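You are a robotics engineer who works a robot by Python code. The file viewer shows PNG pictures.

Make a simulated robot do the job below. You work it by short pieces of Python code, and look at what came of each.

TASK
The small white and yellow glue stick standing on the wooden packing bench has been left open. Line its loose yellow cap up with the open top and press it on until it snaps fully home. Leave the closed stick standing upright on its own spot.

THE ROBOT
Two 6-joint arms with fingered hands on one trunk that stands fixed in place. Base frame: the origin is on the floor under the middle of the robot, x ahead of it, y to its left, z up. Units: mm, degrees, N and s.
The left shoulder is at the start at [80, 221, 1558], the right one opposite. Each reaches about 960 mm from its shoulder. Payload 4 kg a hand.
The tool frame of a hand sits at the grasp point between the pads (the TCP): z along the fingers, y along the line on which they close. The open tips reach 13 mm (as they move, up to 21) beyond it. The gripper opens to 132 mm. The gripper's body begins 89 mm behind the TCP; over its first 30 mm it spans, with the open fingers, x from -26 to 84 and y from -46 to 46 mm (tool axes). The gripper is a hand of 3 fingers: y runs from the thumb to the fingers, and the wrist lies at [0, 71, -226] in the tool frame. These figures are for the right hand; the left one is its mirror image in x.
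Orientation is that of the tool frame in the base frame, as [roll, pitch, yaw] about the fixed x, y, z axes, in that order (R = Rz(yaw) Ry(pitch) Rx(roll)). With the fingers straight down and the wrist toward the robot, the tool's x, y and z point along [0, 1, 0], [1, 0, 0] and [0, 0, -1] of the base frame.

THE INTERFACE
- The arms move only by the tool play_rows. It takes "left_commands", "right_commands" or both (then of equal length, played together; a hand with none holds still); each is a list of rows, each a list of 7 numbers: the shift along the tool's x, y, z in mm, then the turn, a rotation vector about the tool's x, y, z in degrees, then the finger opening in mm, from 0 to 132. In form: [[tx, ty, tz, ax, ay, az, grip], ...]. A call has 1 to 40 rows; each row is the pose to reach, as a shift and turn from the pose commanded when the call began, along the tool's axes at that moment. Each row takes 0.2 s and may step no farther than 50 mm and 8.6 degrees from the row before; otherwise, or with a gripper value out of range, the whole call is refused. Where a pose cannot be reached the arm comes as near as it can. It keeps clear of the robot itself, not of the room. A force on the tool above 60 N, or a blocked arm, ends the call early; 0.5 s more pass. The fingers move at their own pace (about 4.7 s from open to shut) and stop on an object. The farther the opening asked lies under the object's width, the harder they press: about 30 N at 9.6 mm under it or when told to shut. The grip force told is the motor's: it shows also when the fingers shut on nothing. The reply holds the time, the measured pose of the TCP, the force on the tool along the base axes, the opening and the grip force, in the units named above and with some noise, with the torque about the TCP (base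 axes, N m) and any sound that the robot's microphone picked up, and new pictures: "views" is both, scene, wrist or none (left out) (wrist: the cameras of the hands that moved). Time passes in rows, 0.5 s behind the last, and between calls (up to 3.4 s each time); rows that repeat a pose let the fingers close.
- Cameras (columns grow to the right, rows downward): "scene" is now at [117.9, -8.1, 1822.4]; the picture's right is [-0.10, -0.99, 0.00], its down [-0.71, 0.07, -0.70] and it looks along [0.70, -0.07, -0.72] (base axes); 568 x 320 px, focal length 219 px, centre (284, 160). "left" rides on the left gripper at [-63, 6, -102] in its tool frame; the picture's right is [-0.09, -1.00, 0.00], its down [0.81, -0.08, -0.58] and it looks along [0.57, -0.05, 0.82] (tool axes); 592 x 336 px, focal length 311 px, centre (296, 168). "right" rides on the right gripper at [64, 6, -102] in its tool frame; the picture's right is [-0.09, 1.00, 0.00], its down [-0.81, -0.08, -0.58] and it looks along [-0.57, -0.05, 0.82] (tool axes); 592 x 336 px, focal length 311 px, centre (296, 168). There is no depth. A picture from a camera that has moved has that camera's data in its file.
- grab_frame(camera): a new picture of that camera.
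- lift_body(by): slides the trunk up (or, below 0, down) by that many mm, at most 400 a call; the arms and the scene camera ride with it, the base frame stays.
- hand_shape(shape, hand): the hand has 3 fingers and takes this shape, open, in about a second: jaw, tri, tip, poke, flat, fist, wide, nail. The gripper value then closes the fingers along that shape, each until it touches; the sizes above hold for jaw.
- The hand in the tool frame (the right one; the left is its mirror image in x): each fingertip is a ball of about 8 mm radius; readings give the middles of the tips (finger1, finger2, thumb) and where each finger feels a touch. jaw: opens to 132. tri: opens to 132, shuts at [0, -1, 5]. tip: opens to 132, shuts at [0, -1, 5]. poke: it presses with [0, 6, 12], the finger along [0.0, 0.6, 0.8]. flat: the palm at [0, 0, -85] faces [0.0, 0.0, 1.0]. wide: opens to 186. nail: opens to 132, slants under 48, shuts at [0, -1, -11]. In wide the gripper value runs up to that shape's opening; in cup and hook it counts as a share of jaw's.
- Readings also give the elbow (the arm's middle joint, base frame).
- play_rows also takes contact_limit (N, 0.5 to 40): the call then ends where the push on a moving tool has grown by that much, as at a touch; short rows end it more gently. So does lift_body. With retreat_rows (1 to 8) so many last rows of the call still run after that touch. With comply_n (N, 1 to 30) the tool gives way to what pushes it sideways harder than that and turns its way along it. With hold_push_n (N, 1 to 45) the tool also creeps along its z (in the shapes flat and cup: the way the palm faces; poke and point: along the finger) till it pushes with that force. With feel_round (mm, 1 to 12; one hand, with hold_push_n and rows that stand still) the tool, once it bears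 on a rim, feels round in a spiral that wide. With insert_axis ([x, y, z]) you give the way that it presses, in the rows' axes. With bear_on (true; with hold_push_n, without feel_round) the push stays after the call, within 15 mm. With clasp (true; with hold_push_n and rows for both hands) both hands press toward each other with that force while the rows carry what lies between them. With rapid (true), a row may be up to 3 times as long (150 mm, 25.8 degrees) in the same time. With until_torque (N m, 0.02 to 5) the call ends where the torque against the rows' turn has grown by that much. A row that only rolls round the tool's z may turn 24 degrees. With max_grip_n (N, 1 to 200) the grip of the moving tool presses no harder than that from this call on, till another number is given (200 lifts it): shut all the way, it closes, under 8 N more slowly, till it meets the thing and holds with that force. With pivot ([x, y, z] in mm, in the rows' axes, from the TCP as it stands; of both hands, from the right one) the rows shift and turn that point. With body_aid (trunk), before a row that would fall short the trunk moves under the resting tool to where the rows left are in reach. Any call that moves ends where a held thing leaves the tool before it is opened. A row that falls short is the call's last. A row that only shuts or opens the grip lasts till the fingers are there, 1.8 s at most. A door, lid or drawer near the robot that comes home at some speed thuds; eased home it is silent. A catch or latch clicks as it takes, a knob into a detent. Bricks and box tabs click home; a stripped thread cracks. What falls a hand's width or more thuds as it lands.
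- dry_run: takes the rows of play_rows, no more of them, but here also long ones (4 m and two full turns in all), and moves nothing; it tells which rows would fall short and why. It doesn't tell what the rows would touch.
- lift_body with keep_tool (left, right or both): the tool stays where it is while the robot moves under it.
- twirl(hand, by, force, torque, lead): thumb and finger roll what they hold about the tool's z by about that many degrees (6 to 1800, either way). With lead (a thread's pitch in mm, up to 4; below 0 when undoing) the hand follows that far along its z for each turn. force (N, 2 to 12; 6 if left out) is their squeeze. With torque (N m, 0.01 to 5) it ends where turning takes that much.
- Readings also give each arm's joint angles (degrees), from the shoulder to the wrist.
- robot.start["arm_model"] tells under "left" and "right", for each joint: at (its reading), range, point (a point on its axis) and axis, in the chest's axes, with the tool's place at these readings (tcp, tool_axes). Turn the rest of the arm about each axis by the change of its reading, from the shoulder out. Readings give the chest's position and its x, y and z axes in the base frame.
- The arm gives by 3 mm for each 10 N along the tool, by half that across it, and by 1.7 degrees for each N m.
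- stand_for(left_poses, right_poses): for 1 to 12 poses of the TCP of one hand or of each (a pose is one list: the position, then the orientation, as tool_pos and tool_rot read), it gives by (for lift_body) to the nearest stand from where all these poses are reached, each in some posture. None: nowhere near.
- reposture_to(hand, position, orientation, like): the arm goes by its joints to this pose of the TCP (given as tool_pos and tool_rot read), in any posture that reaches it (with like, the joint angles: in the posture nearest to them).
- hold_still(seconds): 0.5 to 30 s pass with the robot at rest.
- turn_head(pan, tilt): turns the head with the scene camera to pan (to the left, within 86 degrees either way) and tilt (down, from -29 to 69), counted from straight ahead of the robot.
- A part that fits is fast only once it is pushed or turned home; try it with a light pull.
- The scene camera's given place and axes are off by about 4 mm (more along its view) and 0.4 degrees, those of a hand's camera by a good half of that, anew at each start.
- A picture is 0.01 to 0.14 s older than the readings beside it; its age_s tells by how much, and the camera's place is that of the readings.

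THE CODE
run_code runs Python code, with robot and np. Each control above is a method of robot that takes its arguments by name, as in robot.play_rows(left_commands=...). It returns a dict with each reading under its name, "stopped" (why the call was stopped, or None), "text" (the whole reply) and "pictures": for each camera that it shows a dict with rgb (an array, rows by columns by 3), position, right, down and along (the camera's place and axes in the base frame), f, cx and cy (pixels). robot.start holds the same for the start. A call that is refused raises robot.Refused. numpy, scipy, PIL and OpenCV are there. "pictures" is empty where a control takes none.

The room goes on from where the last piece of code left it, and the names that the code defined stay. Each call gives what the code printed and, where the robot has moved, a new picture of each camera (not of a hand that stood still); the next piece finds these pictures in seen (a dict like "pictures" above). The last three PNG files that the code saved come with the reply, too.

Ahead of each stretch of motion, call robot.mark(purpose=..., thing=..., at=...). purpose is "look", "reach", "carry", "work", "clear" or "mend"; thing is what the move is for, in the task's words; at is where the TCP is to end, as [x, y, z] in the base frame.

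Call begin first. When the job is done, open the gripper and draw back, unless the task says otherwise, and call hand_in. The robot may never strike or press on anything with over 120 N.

Request:
begin()

```text
The code runs in /workdir/runs/start0.
clock: 0.0
left_tool_pos: [601.1, 220.7, 942.3]
left_tool_rot: [-179.8, 0.1, 89.9]
left_ft_force: [0.5, 0.2, -0.2]
left_wrist_torque: [0.01, -0.02, 0.03]
left_grip_width: 131.9
left_grasp_force: 0.1
left_shape: jaw
left_fingertips: [[-12.2, 72.7, 5.2], [12.2, 74.1, 5.3], [-0.6, -75.1, 4.8]]
left_joint angles: [0.0, 38.8, 0.0, 37.2, 0.0, -115.8, 0.0]
left_elbow: [342.8, 221.6, 1289.1]
right_tool_pos: [600.3, -221.1, 942.1]
right_tool_rot: [-180.0, -0.1, 89.9]
right_ft_force: [-0.6, -0.2, -0.9]
right_wrist_torque: [0.03, -0.01, -0.02]
right_grip_width: 131.8
right_grasp_force: 0.0
right_shape: jaw
right_fingertips: [[11.6, 73.7, 5.3], [-11.4, 74.4, 4.7], [-0.5, -75.2, 3.8]]
right_joint angles: [0.0, 38.8, 0.0, 37.3, 0.0, -115.9, 0.0]
right_elbow: [345.2, -220.1, 1290.5]
trunk travel left (down, up): [-811.0, 29.0]
chest position: [5.7, -0.9, 1558.3]
chest axes: [[1.0, 0.0, -0.0036], [0.0, 1.0, 0.0], [0.0036, 0.0, 1.0]]
head pan, tilt: [-5.7, 45.5]
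at 0 s; pictures: scene, right, left
```

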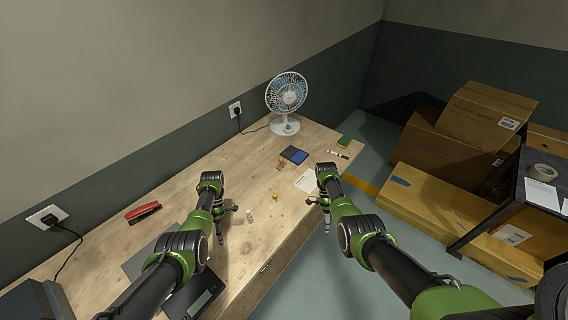

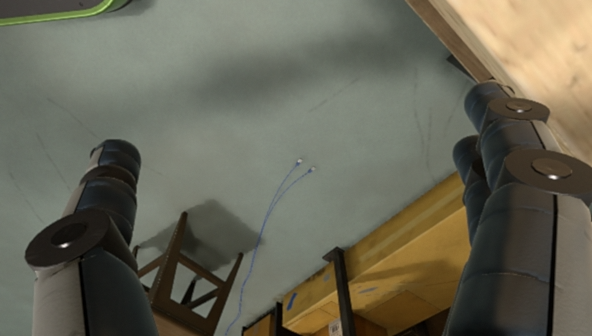

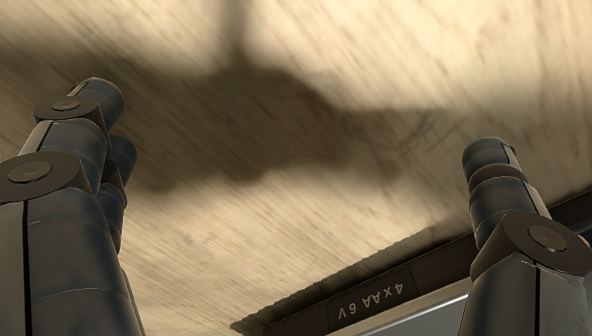

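```python
from PIL import Image
import cv2
print(robot.start.keys())
for k,p in robot.start['pictures'].items():
    print(k,{a:(b if a!='rgb' else b.shape) for a,b in p.items()})
print(robot.start['arm_model'])
def crop(p,box,s,name):
    im=Image.fromarray(np.asarray(p['rgb'] if isinstance(p,dict) else p).astype(np.uint8)).crop(box)
    im=im.resize((im.width*s,im.height*s),Image.BICUBIC); im.save(name)
P=robot.start['pictures']
crop(P['scene'],(220,150,340,240),10,'a.png')
crop(P['scene'],(0,0,568,320),3,'b.png')
```

```text
dict_keys(['stopped', 'text', 'clock', 'left_tool_pos', 'left_tool_rot', 'left_ft_force', 'left_wrist_torque', 'left_grip_width', 'left_grasp_force', 'left_shape', 'left_fingertips', 'left_joint angles', 'left_elbow', 'right_tool_pos', 'right_tool_rot', 'right_ft_force', 'right_wrist_torque', 'right_grip_width', 'right_grasp_force', 'right_shape', 'right_fingertips', 'right_joint angles', 'right_elbow', 'trunk travel left (down, up)', 'chest position', 'chest axes', 'head pan, tilt', 'pictures', 'arm_model'])
scene {'position': array([ 117.9,   -8.1, 1822.4]), 'right': array([-9.94e-02, -9.95e-01,  4.00e-04]), 'down': array([-0.7118,  0.0708, -0.6988]), 'along': array([ 0.6953, -0.0697, -0.7153]), 'f': 218.6, 'cx': 284.0, 'cy': 160.0, 'age_s': 0.049, 'rgb': (320, 568, 3)}
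right {'position': array([ 604.5, -157. , 1043.9]), 'right': array([ 9.956e-01, -9.340e-02, -7.000e-04]), 'down': array([-0.076 , -0.8145,  0.5752]), 'along': array([-0.0542, -0.5726, -0.8181]), 'f': 311.3, 'cx': 296.0, 'cy': 168.0, 'age_s': 0.048, 'rgb': (336, 592, 3)}
left {'position': array([ 605.3,  157.1, 1044. ]), 'right': array([-9.957e-01, -9.270e-02, -3.000e-04]), 'down': array([-0.0761,  0.8146,  0.575 ]), 'along': array([-0.0531,  0.5726, -0.8181]), 'f': 311.3, 'cx': 296.0, 'cy': 168.0, 'age_s': 0.044, 'rgb': (336, 592, 3)}
{'left': {'at': [0.0, 38.8, 0.0, 37.15, -0.01, -115.81, -0.01], 'range': [[-107.0, 107.0], [-66.0, 124.0], [0.0, 0.0], [2.0, 147.0], [-164.0, 164.0], [-115.0, 115.0], [-172.0, 172.0]], 'point': [[74.0, 220.8, 104.0], [74.4, 220.8, 0.4], [145.2, 220.8, -87.0], [339.9, 220.8, -267.1], [437.1, 220.8, -330.2], [662.9, 220.8, -385.8], [618.2, 220.8, -439.7]], 'axis': [[-0.0036, 0.0, 1.0], [-0.0001, -1.0, 0.0], [0.0, 0.0, 0.0], [-0.0001, -1.0, 0.0], [-0.9709, 0.0, 0.2393], [-0.0001, -1.0, -0.0002], [0.6381, -0.0002, 0.7699]], 'slides': [False, False, False, False, False, False, False], 'tcp': [593.5, 220.8, -611.8], 'tool_axes': [[0.0003, 1.0, 0.0], [1.0, -0.0003, 0.0061], [0.0061, 0.0, -1.0]]}, 'right': {'at': [0.0, 38.76, 0.0, 37.32, -0.01, -115.95, 0.0], 'range': [[-107.0, 107.0], [-66.0, 124.0], [0.0, 0.0], [2.0, 147.0], [-164.0, 164.0], [-115.0, 115.0], [-172.0, 172.0]], 'point': [[74.0, -220.8, 104.0], [74.4, -220.8, 0.4], [145.1, -220.8, -87.1], [339.7, -220.8, -267.3], [437.0, -220.8, -330.1], [663.0, -220.8, -385.2], [618.3, -220.8, -439.1]], 'axis': [[0.0036, 0.0, -1.0], [0.0, -1.0, 0.0], [0.0, 0.0, 0.0], [0.0, -1.0, 0.0], [0.9715, 0.0, -0.2371], [0.0, -1.0, 0.0001], [-0.6382, -0.0001, -0.7699]], 'slides': [False, False, False, False, False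, False, False], 'tcp': [593.6, -220.9, -611.3], 'tool_axes': [[0.0, 1.0, -0.0001], [1.0, 0.0, 0.0059], [0.0059, -0.0001, -1.0]]}}
at 0 s; pictures: a.png, b.png
```

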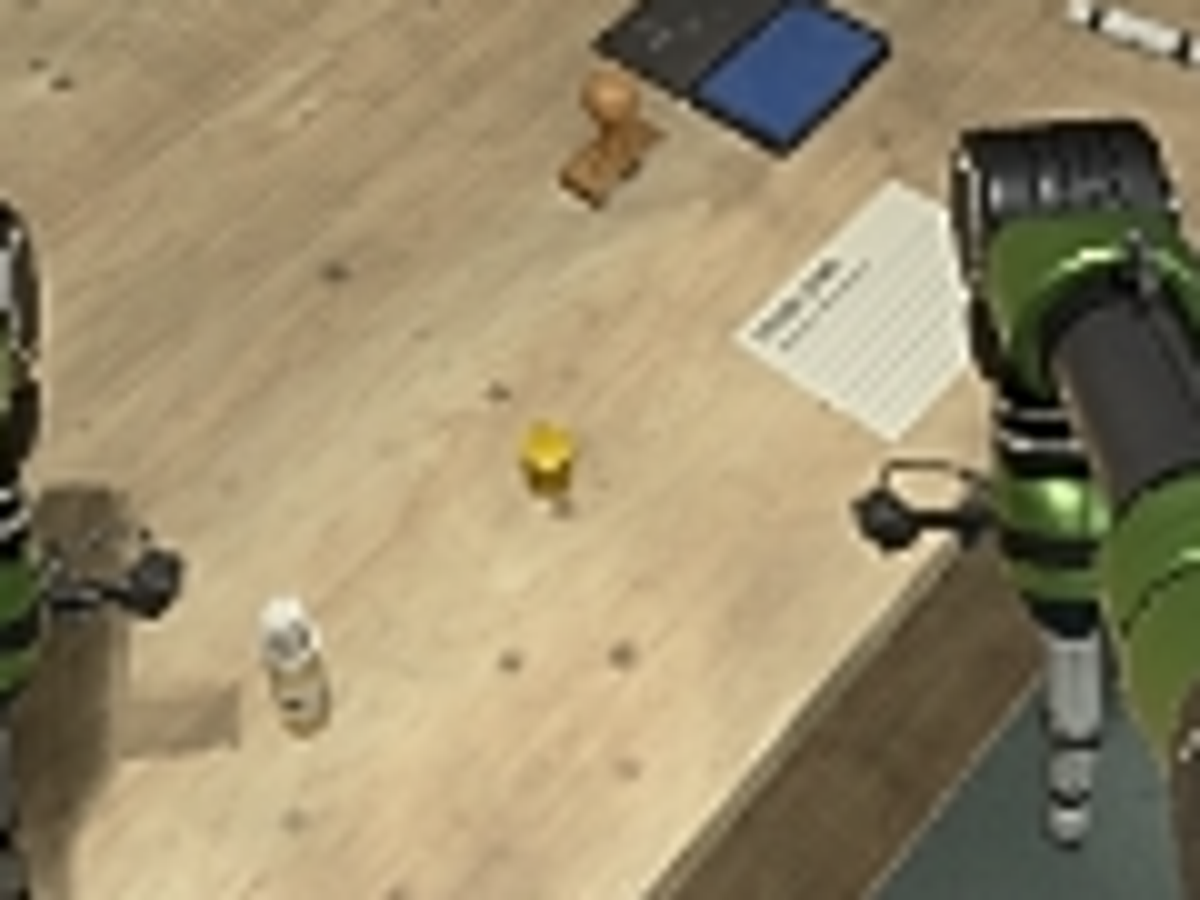

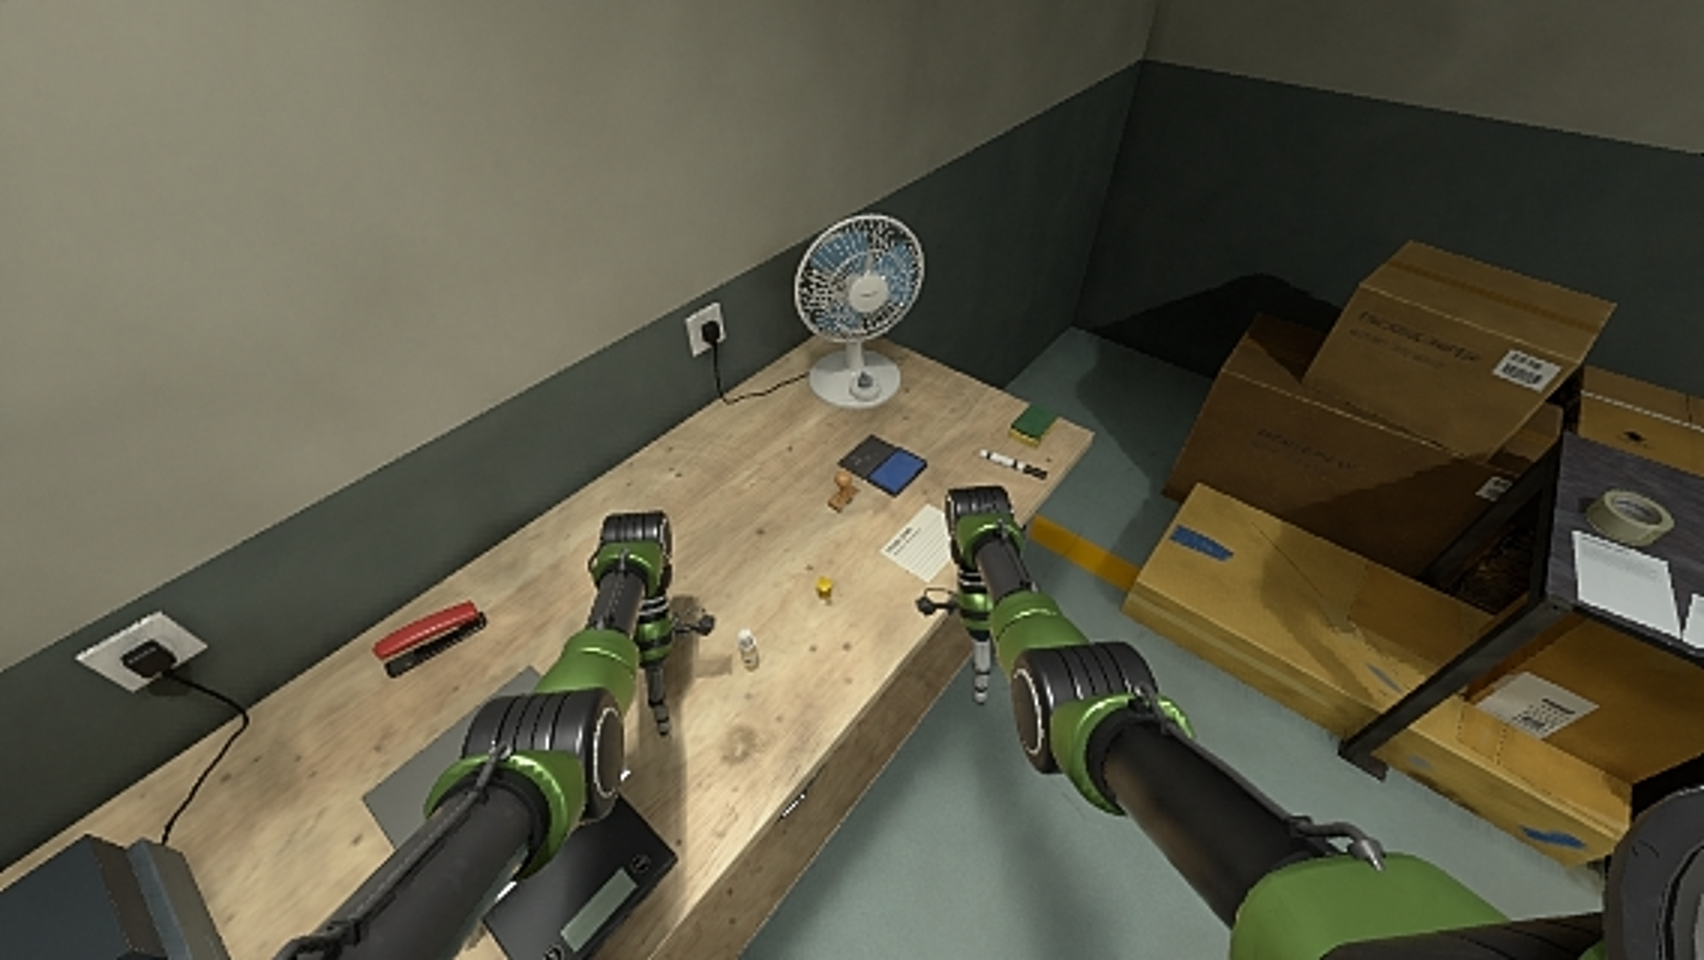

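```python
from scipy.spatial.transform import Rotation as Rot
def avg(cam,n=8):
    fr=[robot.grab_frame(camera=cam) for _ in range(n)]
    ps=[f['pictures'][cam] if 'pictures' in f else f for f in fr]
    p=dict(ps[-1]); p['rgb']=np.mean([q['rgb'].astype(float) for q in ps],0)
    for k in ('position','right','down','along'): p[k]=np.mean([q[k] for q in ps],0)
    return p
def ray(p,u,v):
    d=np.array(p['along'])+(u-p['cx'])/p['f']*np.array(p['right'])+(v-p['cy'])/p['f']*np.array(p['down'])
    return d/np.linalg.norm(d)
def onz(p,u,v,z):
    d=ray(p,u,v); o=np.array(p['position']); return o+d*(z-o[2])/d[2]
def proj(p,X):
    X=np.asarray(X,float)-p['position']
    z=X@p['along']; return np.stack([p['cx']+p['f']*(X@p['right'])/z,p['cy']+p['f']*(X@p['down'])/z],-1)
def ortho(p,z,x0,x1,y0,y1,s=1):
    xs=np.arange(x1,x0,-s); ys=np.arange(y1,y0,-s)
    G=np.stack([*np.meshgrid(xs,ys,indexing='ij'),np.full((len(xs),len(ys)),z)],-1)
    uv=proj(p,G).astype(np.float32)-0.5
    return cv2.remap(p['rgb'].astype(np.float32),uv[...,0],uv[...,1],cv2.INTER_CUBIC).clip(0,255).astype(np.uint8)
r=robot.grab_frame(camera='scene'); print(r.keys(), r.get('text'))
S0=avg('scene'); L0=avg('left'); R0=avg('right')
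crop(S0,(235,180,295,230),18,'a.png')
crop(S0,(110,200,290,320),7,'b.png')
rows=[]
for z in (760,800,840,880):
    rows.append(np.vstack([ortho(S0,z,380,800,100,480),ortho(L0,z,380,800,100,480)]))
Image.fromarray(np.hstack(rows)).save('c.png')
```

```text
dict_keys(['stopped', 'text', 'taken', 'pictures']) taken
at 0 s; pictures: a.png, b.png, c.png
```

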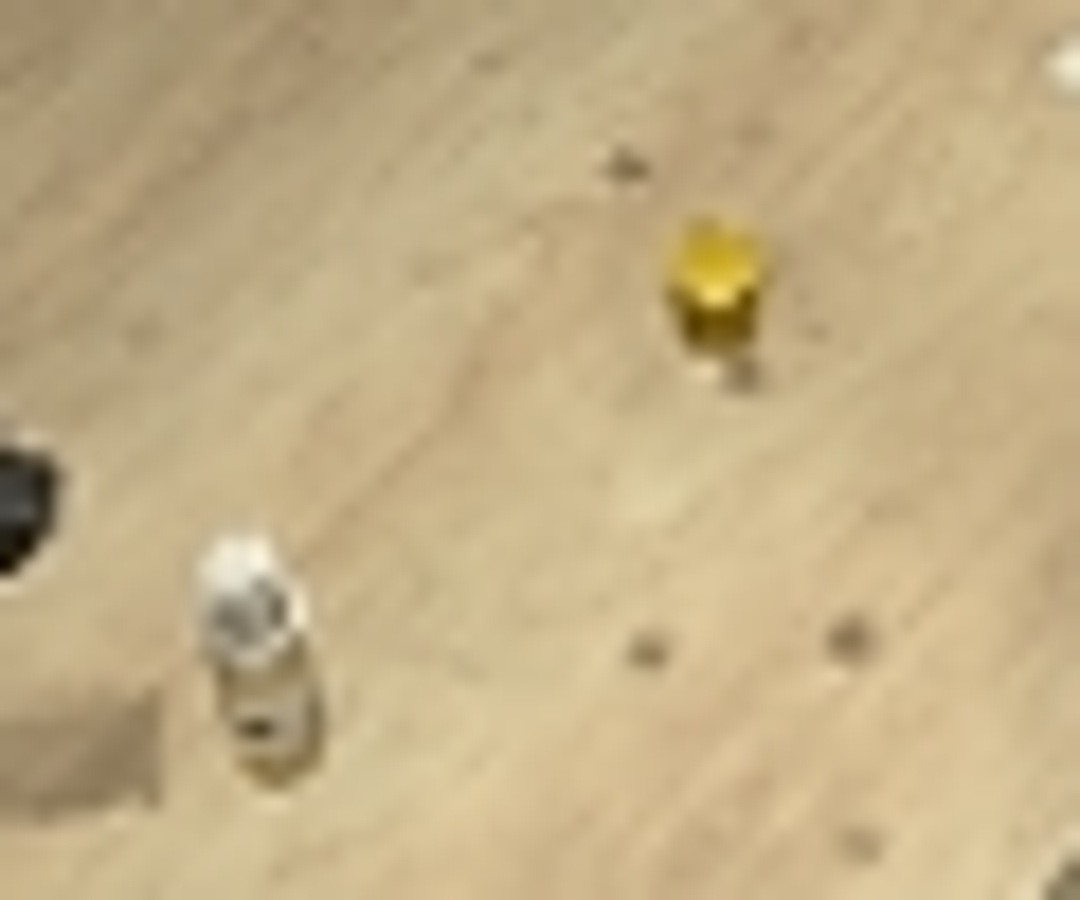

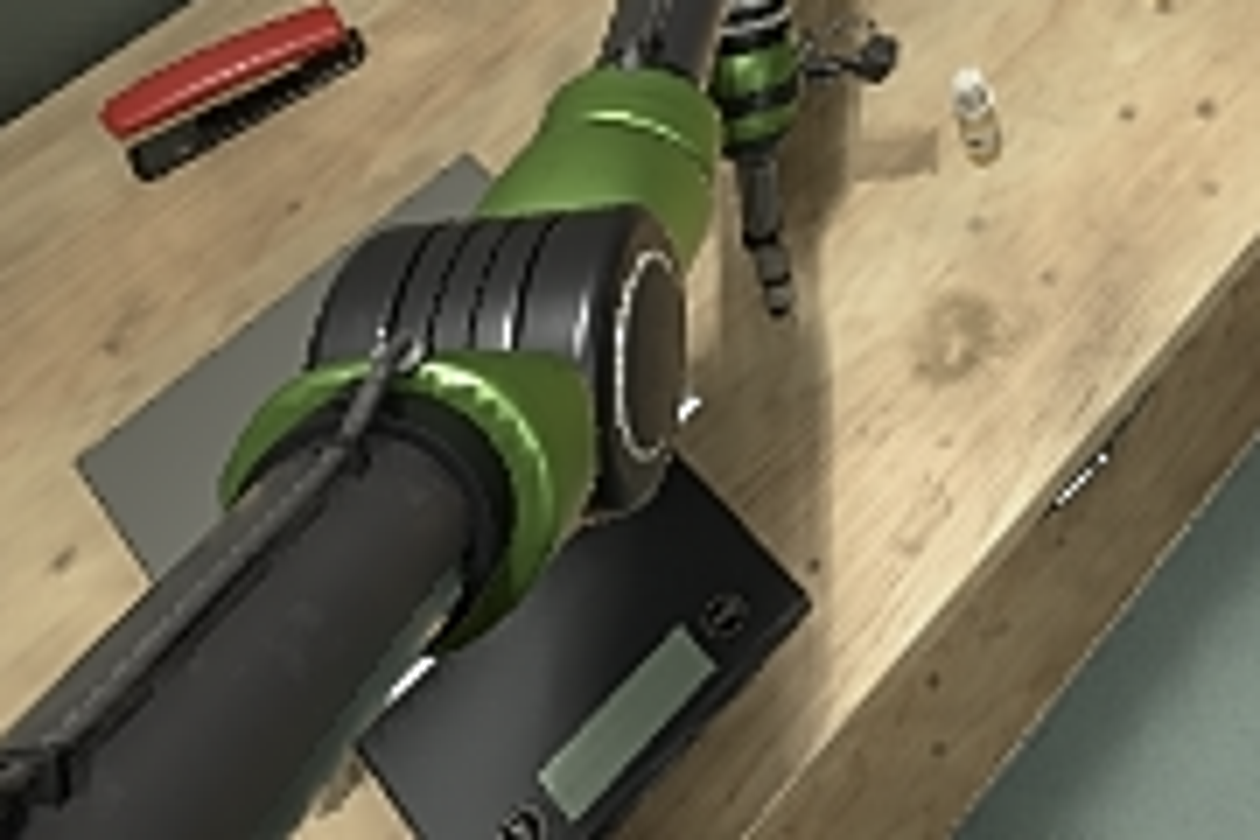

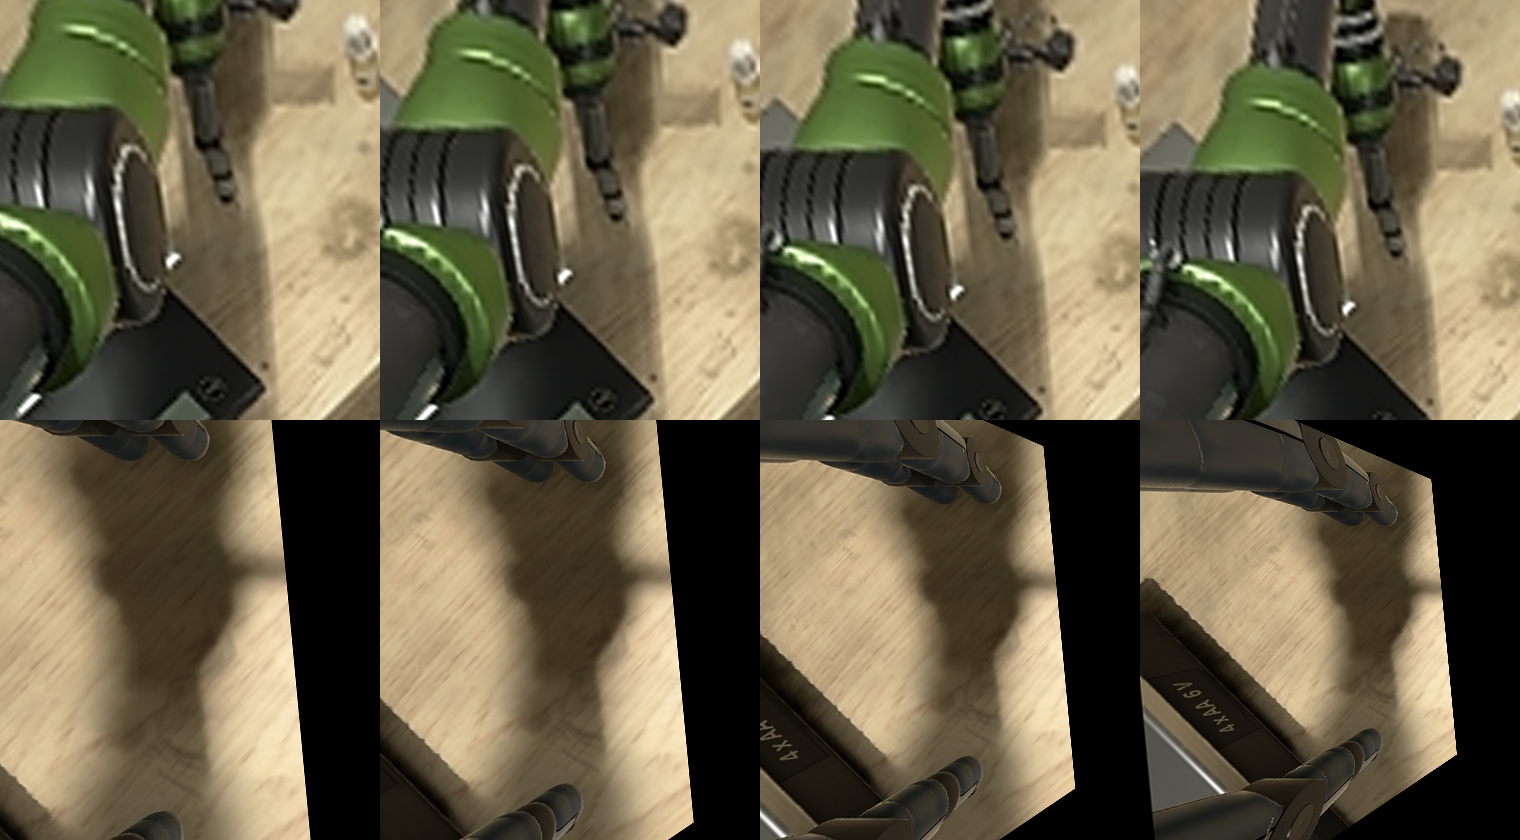

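```python
crop(R0,(380,0,592,220),5,'a.png')
rows=[]
for z in (760,800,840,880):
    rows.append(np.vstack([ortho(S0,z,560,960,-280,100),ortho(R0,z,560,960,-280,100)]))
Image.fromarray(np.hstack(rows)).save('c.png')
crop(S0,(230,190,330,300),10,'b.png')
```

```text
at 0 s; pictures: a.png, c.png, b.png
```

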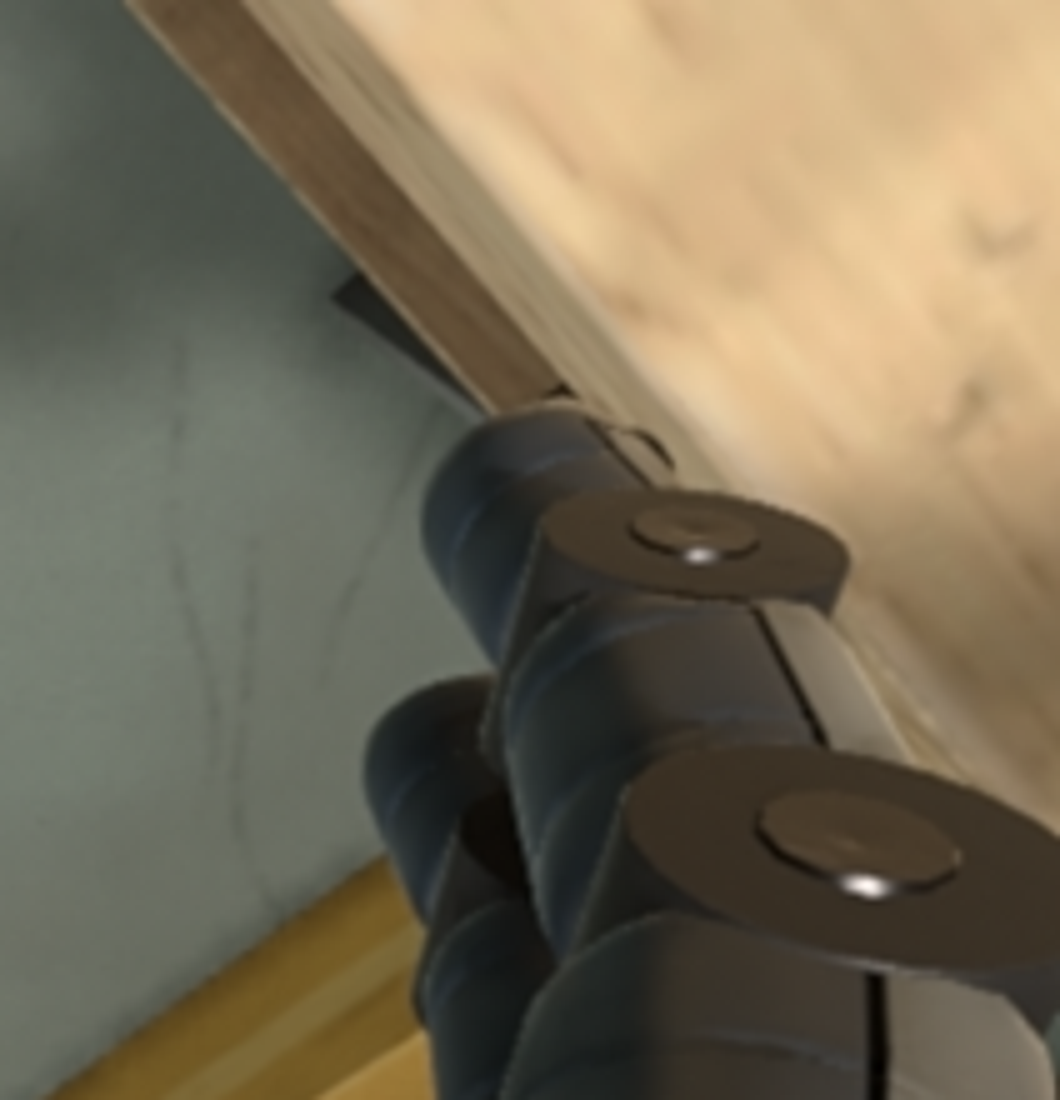

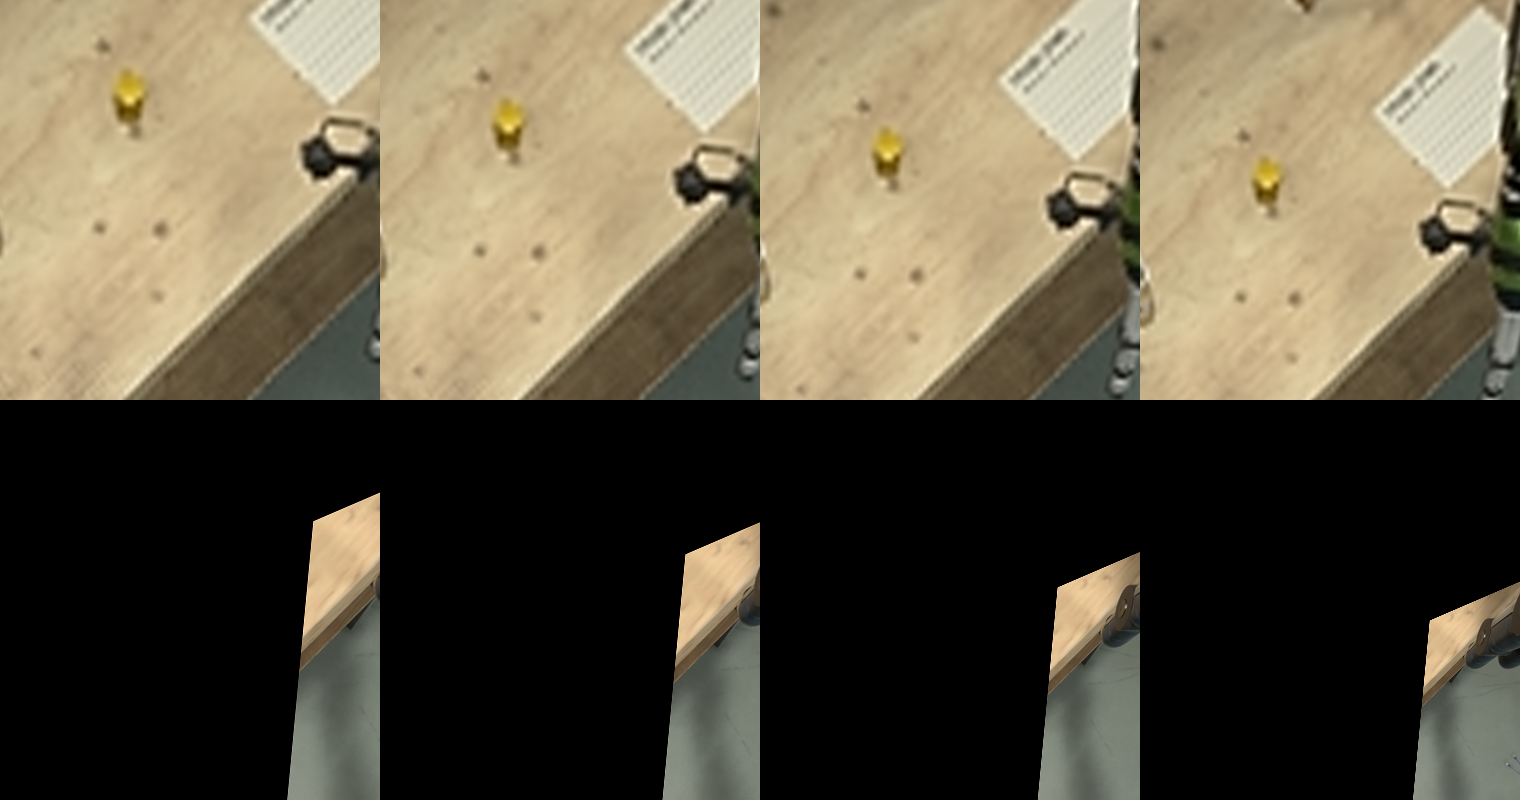

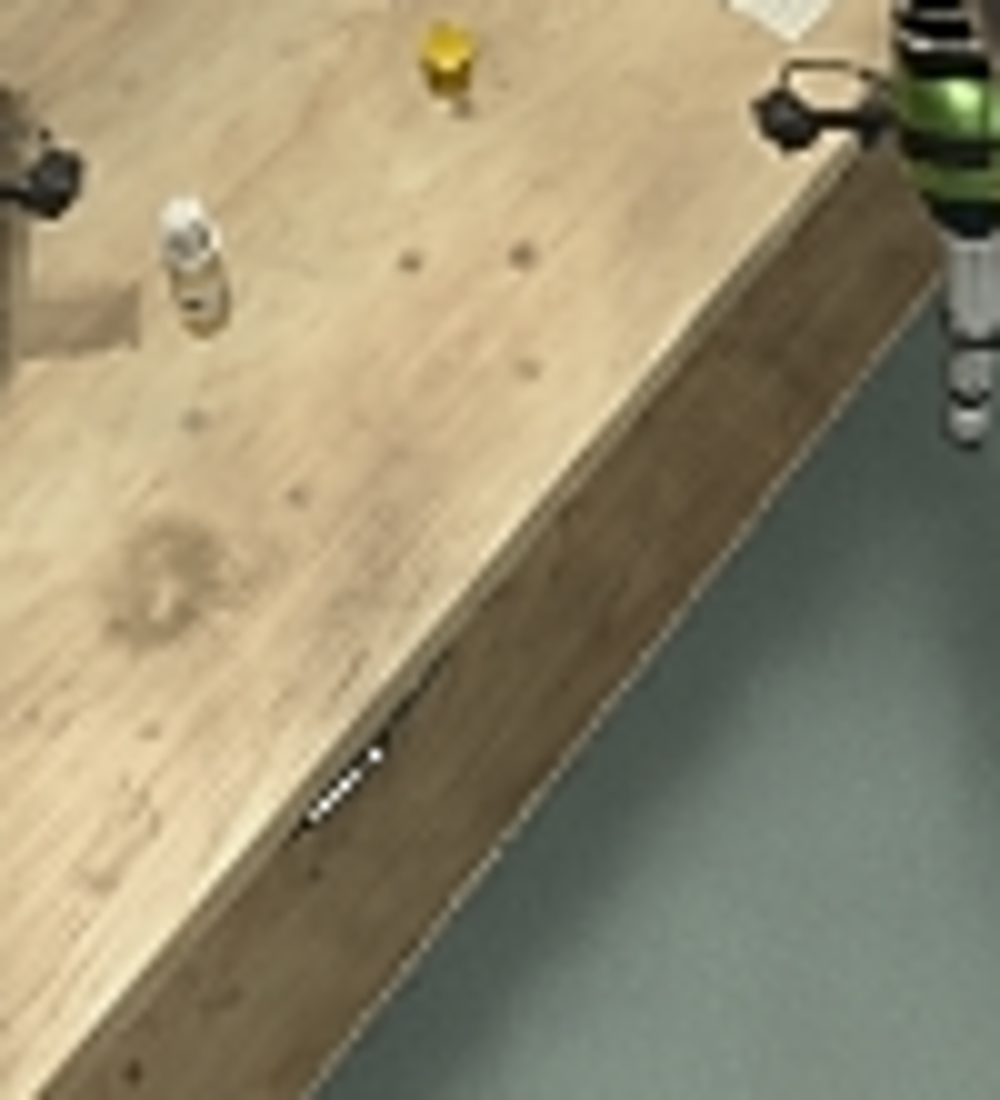

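```python
a=[(230+3.2,300),(230+85.5,190+14.0)]
b=[(380+330/5,0),(380+735/5,490/5)]
for z in range(740,900,10):
    A=[onz(S0,*q,z)[:2] for q in a]; B=[onz(R0,*q,z)[:2] for q in b]
    d=(A[1]-A[0]); d/=np.linalg.norm(d); n=np.array([-d[1],d[0]])
    print(z,[round(float((q-A[0])@n),1) for q in B], onz(S0,235+277/18,180+742/18,z).round(),onz(S0,235+718/18,180+318/18,z).round())
```

```text
740 [-10.1, -8.7] [725. 114. 740.] [865. -29. 740.]
750 [-9.1, -7.7] [720. 113. 750.] [858. -29. 750.]
760 [-8.1, -6.7] [714. 112. 760.] [851. -28. 760.]
770 [-7.1, -5.8] [708. 111. 770.] [844. -28. 770.]
780 [-6.1, -4.8] [703. 110. 780.] [837. -28. 780.]
790 [-5.1, -3.9] [697. 109. 790.] [830. -28. 790.]
800 [-4.1, -2.9] [692. 108. 800.] [824. -28. 800.]
810 [-3.1, -1.9] [686. 106. 810.] [817. -28. 810.]
820 [-2.1, -1.0] [680. 105. 820.] [810. -27. 820.]
830 [-1.0, 0.0] [675. 104. 830.] [803. -27. 830.]
840 [-0.0, 1.0] [669. 103. 840.] [796. -27. 840.]
850 [1.0, 1.9] [664. 102. 850.] [789. -27. 850.]
860 [2.0, 2.9] [658. 101. 860.] [782. -27. 860.]
870 [3.0, 3.9] [652. 100. 870.] [775. -26. 870.]
880 [4.0, 4.8] [647.  99. 880.] [768. -26. 880.]
890 [5.0, 5.8] [641.  97. 890.] [761. -26. 890.]
at 0 s; pictures: none, as the robot has not moved
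```

```python
def hp(im,m):
    g=np.log(im.astype(np.float32).mean(-1)+5)
    m=m.astype(np.float32)
    f=lambda s: cv2.GaussianBlur(g*m,(0,0),s)/(cv2.GaussianBlur(m,(0,0),s)+1e-6)
    return f(2.5)-f(7)
mS=np.zeros((320,568,3),np.uint8); cv2.fillPoly(mS,[np.array([(232,219),(260,224),(270,245),(230,285),(212,264),(213,250),(226,248),(226,222)])],(255,255,255))
mL=np.zeros((336,592,3),np.uint8); cv2.fillPoly(mL,[np.array([(2,2),(590,2),(590,180),(560,185),(520,130),(450,130),(460,215),(230,315),(150,300),(145,80),(2,70)])],(255,255,255))
for z in range(720,925,5):
    A=ortho(S0,z,380,800,100,480);B=ortho(L0,z,380,800,100,480)
    m=(ortho({**S0,'rgb':mS},z,380,800,100,480)[...,0]>250)&(ortho({**L0,'rgb':mL},z,380,800,100,480)[...,0]>250)
    a_=hp(A,m);b_=hp(B,m)
    # keep across-grain variation
    ga=np.gradient(a_,axis=0);gb=np.gradient(b_,axis=0)
    me=cv2.erode(m.astype(np.uint8),np.ones((5,5)))>0
    print(z,me.sum(),round(np.corrcoef(a_[me],b_[me])[0,1],2),round(np.corrcoef(ga[me],gb[me])[0,1],2))
```

```text
720 17414 0.09 0.05
725 17219 0.07 0.03
730 17017 0.05 -0.02
735 16816 0.04 -0.07
740 16629 0.03 -0.09
745 16432 0.03 -0.06
750 16257 0.04 -0.0
755 16074 0.05 -0.01
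760 15858 0.05 -0.1
765 15680 0.06 -0.13
770 15494 0.08 -0.04
775 15294 0.11 0.03
780 15128 0.13 0.05
785 14941 0.14 0.04
790 14757 0.14 -0.0
795 14579 0.14 0.01
800 14397 0.15 0.07
805 14222 0.15 0.05
810 14039 0.13 0.05
815 13862 0.12 -0.02
820 13613 0.11 -0.01
825 13308 0.1 0.0
830 13003 0.09 -0.02
835 12681 0.09 -0.04
840 12325 0.11 0.02
845 11922 0.11 -0.02
850 11498 0.11 -0.05
855 11034 0.12 -0.01
860 10517 0.15 0.05
865 9973 0.17 0.06
870 9415 0.2 0.12
875 8867 0.21 0.05
880 8316 0.23 0.04
885 7743 0.23 -0.01
890 7168 0.24 0.01
895 6583 0.24 -0.12
900 6070 0.27 0.05
905 5589 0.28 0.04
910 5149 0.26 -0.12
915 4718 0.28 -0.07
920 4259 0.32 0.06
at 0 s; pictures: none, as the robot has not moved
```

```python
g=lambda p,e=0.55: (255*(p['rgb']/255.)**e)
crop(g(L0),(200,150,592,336),4,'a.png')
crop(g(S0),(150,240,240,320),13,'b.png')
for z in (800,840,880):
    c=onz(S0,235+718/18,180+318/18,z)+[0,0,20]; s=onz(S0,235+277/18,180+742/18,z)+[0,0,90]
    for yaw in (90,45,0,-30,-60,-90,180,-135):
        out=[]
        for h in ('right','left'):
            r=robot.stand_for(**{h+'_poses':[[*c,180,0,yaw],[*s,180,0,yaw]]})
            out.append(r.get('by',r['text']))
        print(z,yaw,out)
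```

```text
800 90 [None, None]
800 45 [None, None]
800 0 [None, None]
800 -30 [None, None]
800 -60 [None, None]
800 -90 [None, None]
800 180 [None, None]
800 -135 [None, None]
840 90 [None, None]
840 45 [None, None]
840 0 [None, None]
840 -30 [None, None]
840 -60 [None, None]
840 -90 [-400.0, None]
840 180 [None, None]
840 -135 [None, None]
880 90 [None, None]
880 45 [None, None]
880 0 [None, None]
880 -30 [-400.0, None]
880 -60 [None, None]
880 -90 [-400.0, -400.0]
880 180 [None, None]
880 -135 [-400.0, -400.0]
at 0 s; pictures: scene, a.png, b.png
```

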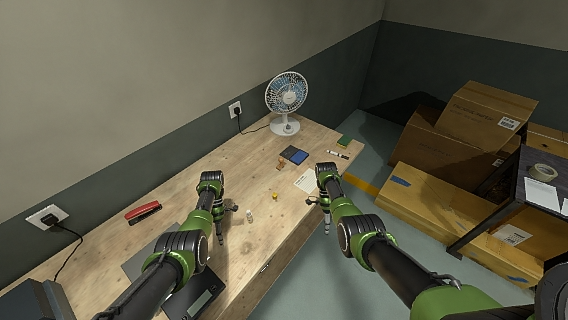

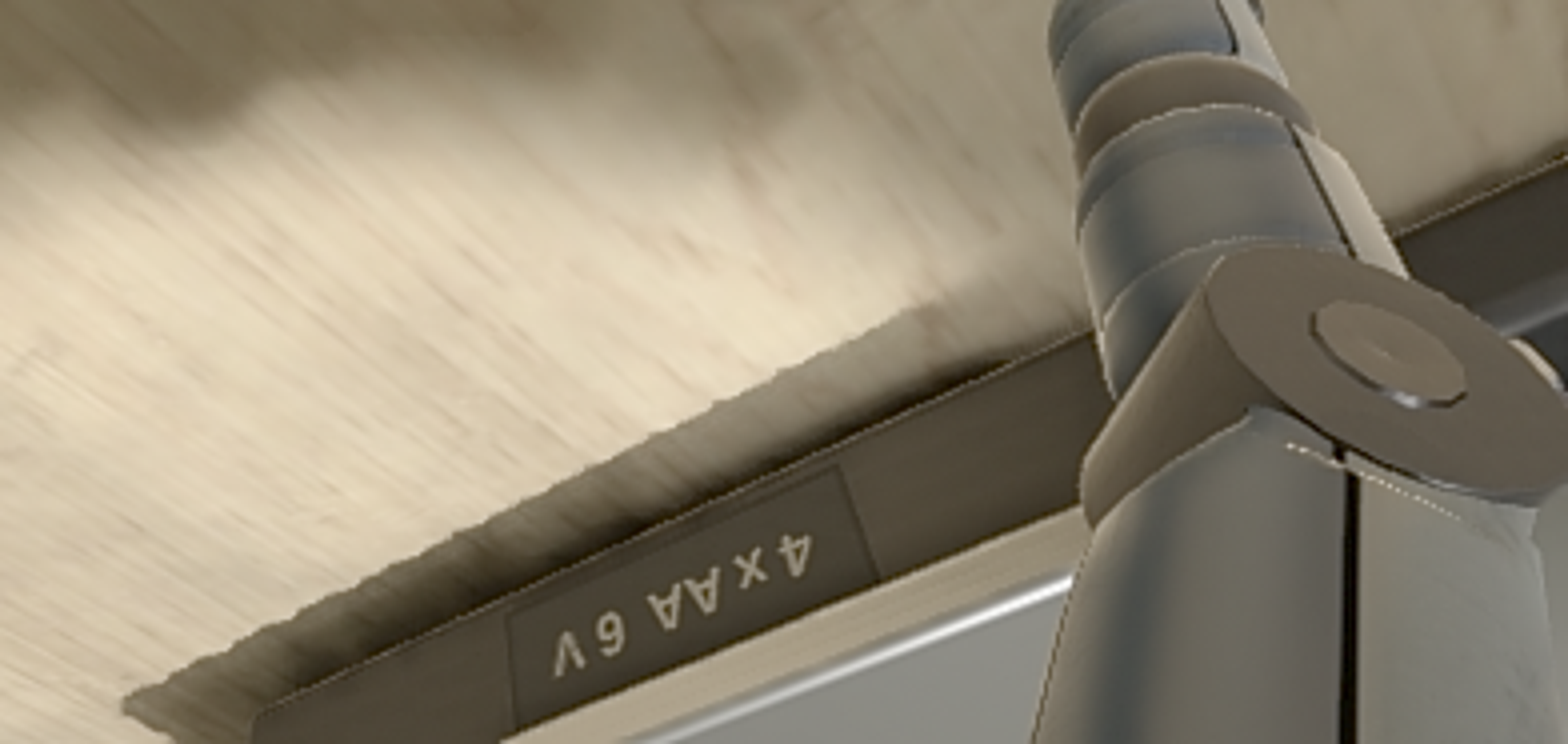

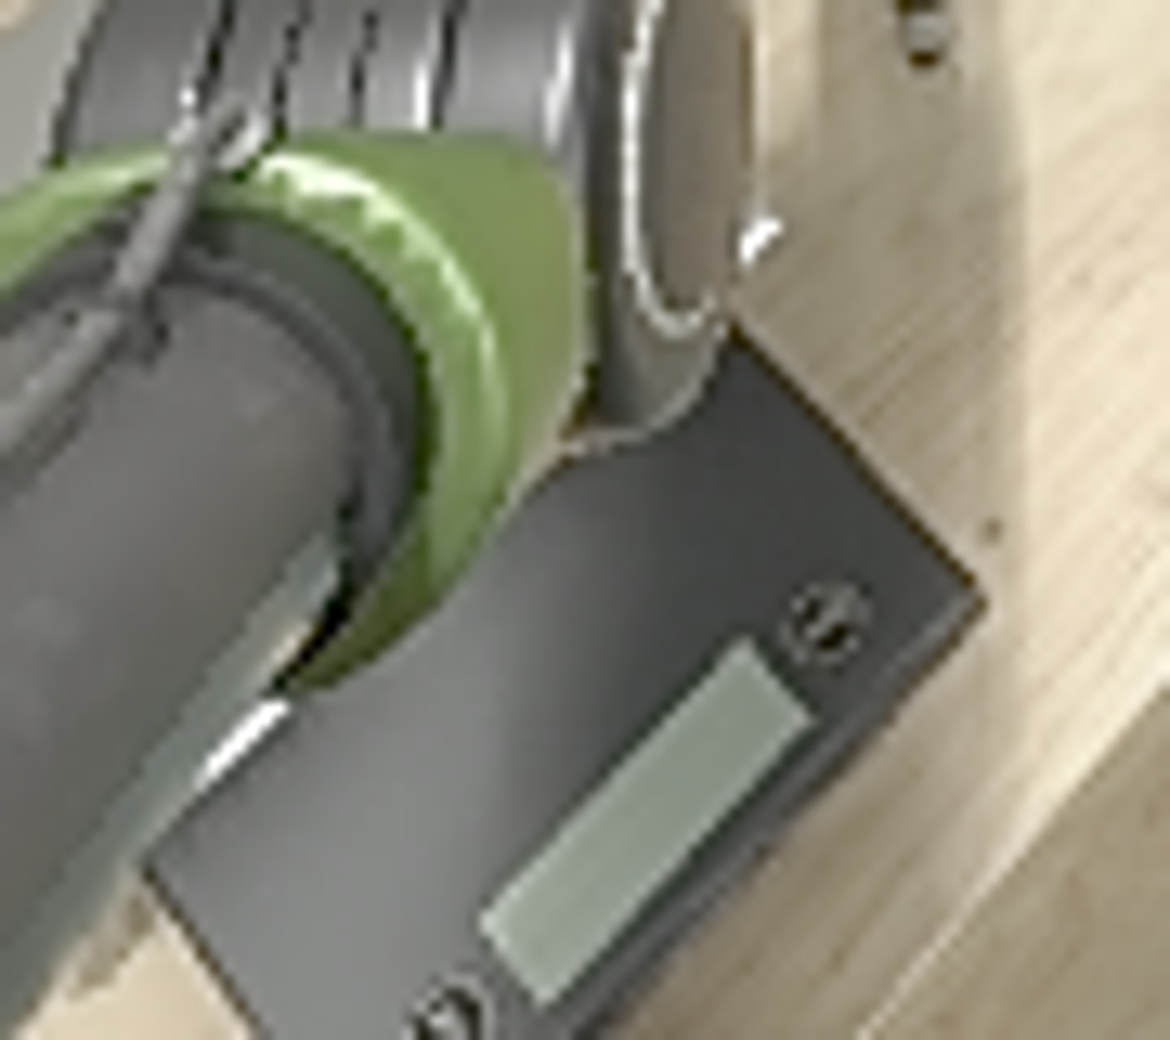

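```python
def rayplane(p,uv,q,l1,l2):
    n=np.cross(ray(q,*l1),ray(q,*l2)); d=ray(p,*uv)
    return p['position']+d*((q['position']-p['position'])@n)/(d@n)
print('scale foot corner',rayplane(S0,(150+988/13,240+602/13),L0,(200+255/4,150+715/4),(592,150+150/4)))
print('platter corner',rayplane(S0,(150+775/13,240+225/13),L0,(200+640/4,150+744/4),(200+1070/4,150+578/4)))
for z in (850,880,900):
  print(z,[onz(S0,150+u/13,240+v/13,z).round() for u,v in [(988,602),(735,325),(140,870)]], onz(L0,200+255/4,150+715/4,z).round())
```

```text
scale foot corner [370.09982404 183.00939149 913.05139592]
platter corner [466.55884327 245.94129874 954.28904336]
850 [array([388., 196., 850.]), array([477., 285., 850.]), array([342., 434., 850.])] [609. 530. 850.]
880 [array([379., 190., 880.]), array([466., 276., 880.]), array([335., 420., 880.])] [609. 473. 880.]
900 [array([374., 186., 900.]), array([459., 270., 900.]), array([330., 411., 900.])] [608. 434. 900.]
at 0 s; pictures: none, as the robot has not moved
```

```python
from scipy.optimize import least_squares
st=robot.start
def Rm(rpy): return Rot.from_euler('xyz',rpy,degrees=True).as_matrix()
for h in ('left','right'):
    X=np.array(st[h+'_tool_pos'])+Rm(st[h+'_tool_rot'])@np.array([0,-75,4]); print(h,proj(S0,X), proj(S0,P[h]['position']))
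CH=np.array(st['chest position']); CA=np.array(st['chest axes']).T
def fk(h,q,dz=0):
    m=st['arm_model'][h]; T=np.eye(4); pts=[]
    for i in range(7):
        p=np.array(m['point'][i]); pts.append(T[:3,:3]@p+T[:3,3])
        R=Rot.from_rotvec(np.array(m['axis'][i])*np.radians(q[i]-m['at'][i])).as_matrix()
        A=np.eye(4);A[:3,:3]=R;A[:3,3]=p-R@p;T=T@A
    w=lambda x: CH+CA@x+[0,0,dz]
    return w(T[:3,:3]@m['tcp']+T[:3,3]), CA@T[:3,:3]@np.array(m['tool_axes']).T,[w(x) for x in pts]
def ik(h,p,R,q0,dz=0):
    def f(x):
        a,b,_=fk(h,np.insert(x,2,0),dz); return np.r_[a-p,200*Rot.from_matrix(b@R.T).as_rotvec()]
    s=least_squares(f,np.delete(q0,2)); return np.insert(s.x,2,0),np.linalg.norm(s.fun)
print(fk('right',st['right_joint angles'])[:2])
for zb in (880,900):
  c=onz(S0,235+718/18,180+318/18,zb)+[0,0,18]; s=onz(S0,235+277/18,180+742/18,zb)+[0,0,90]
  print(c,s)
  for dz in (-130,-170,-210):
    for yaw in (-30,-45):
        for X in (c,s):
            q,e=ik('right',X,Rm([180,0,yaw]),np.array([-20,40,0,30,30,-50,-130.]),dz)
            print(zb,dz,yaw,q.round(),round(e,1),fk('right',q,dz)[2][3].round())
```

```text
left [218.73879428 243.37446239] [231.30520525 211.60146382]
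right [324.15439053 233.49545457] [308.01295322 205.16772076]
(array([ 597.60433069, -221.75880442,  945.07473166]), array([[ 4.16079370e-05,  1.00001768e+00,  3.52175377e-03],
       [ 1.00000000e+00, -4.24426254e-05,  6.92780882e-05],
       [ 6.94242912e-05,  3.52175082e-03, -1.00001769e+00]]))
[768.31696628 -26.17562492 898.        ] [646.7128502   98.56190737 970.        ]
880 -130 -30 [ -12.   59.    0.   12.   40.  -48. -249.] 8.6 [ 415. -152. 1270.]
880 -130 -30 [ -26.   36.    0.   69.   22.  -71. -215.] 0.0 [ 305. -112. 1147.]
880 -130 -45 [ -13.   59.    0.   12.   32.  -40. -231.] 0.8 [ 413. -146. 1269.]
880 -130 -45 [ -28.   34.    0.   71.   12.  -67. -198.] 0.0 [ 296. -109. 1141.]
880 -170 -30 [ -12.   68.    0.    0.   41.  -47. -251.] 0.0 [ 435. -149. 1284.]
880 -170 -30 [ -26.   37.    0.   73.   22.  -76. -213.] 0.0 [ 311. -109. 1113.]
880 -170 -45 [ -13.   73.    0.  -11.   39.  -33. -240.] 0.0 [ 441. -139. 1317.]
880 -170 -45 [ -28.   36.    0.   75.   12.  -73. -197.] 0.0 [ 302. -106. 1107.]
880 -210 -30 [ -12.   78.    0.  -13.   43.  -44. -255.] 0.0 [ 447. -146. 1306.]
880 -210 -30 [ -26.   39.    0.   76.   21.  -81. -211.] 0.0 [ 320. -105. 1082.]
880 -210 -45 [ -13.   50.    0.   45.   23.  -61. -217.] 0.0 [ 383. -153. 1135.]
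880 -210 -45 [ -28.   38.    0.   79.   11.  -78. -196.] 0.0 [ 311. -101. 1076.]
[754.51355019 -25.79201658 918.        ] [635.49016663  96.29828455 990.        ]
900 -130 -30 [ -12.   69.    0.   -6.   44.  -43. -256.] 0.0 [ 436. -147. 1330.]
900 -130 -30 [ -26.   35.    0.   74.   22.  -75. -213.] 0.0 [ 299. -114. 1141.]
900 -130 -45 [ -13.   73.    0.  -15.   43.  -30. -244.] 0.0 [ 440. -138. 1355.]
900 -130 -45 [ -28.   33.    0.   77.   11.  -71. -197.] 0.0 [ 290. -111. 1136.]
900 -170 -30 [ -12.   78.    0.  -17.   46.  -41. -259.] 0.0 [ 447. -145. 1346.]
900 -170 -30 [ -26.   36.    0.   78.   21.  -80. -211.] 0.0 [ 307. -110. 1109.]
900 -170 -45 [ -13.   46.    0.   48.   23.  -61. -217.] 0.0 [ 370. -154. 1157.]
900 -170 -45 [ -28.   35.    0.   80.   11.  -77. -196.] 0.0 [ 298. -106. 1104.]
900 -210 -30 [ -12.   49.    0.   49.   30.  -72. -231.] 0.0 [ 383. -158. 1133.]
900 -210 -30 [ -26.   39.    0.   81.   21.  -85. -209.] 0.0 [ 317. -105. 1079.]
900 -210 -45 [ -13.   47.    0.   54.   22.  -67. -214.] 0.0 [ 370. -154. 1118.]
900 -210 -45 [ -28.   38.    0.   83.   11.  -82. -195.] 0.0 [ 308. -101. 1074.]
at 0 s; pictures: none, as the robot has not moved
```

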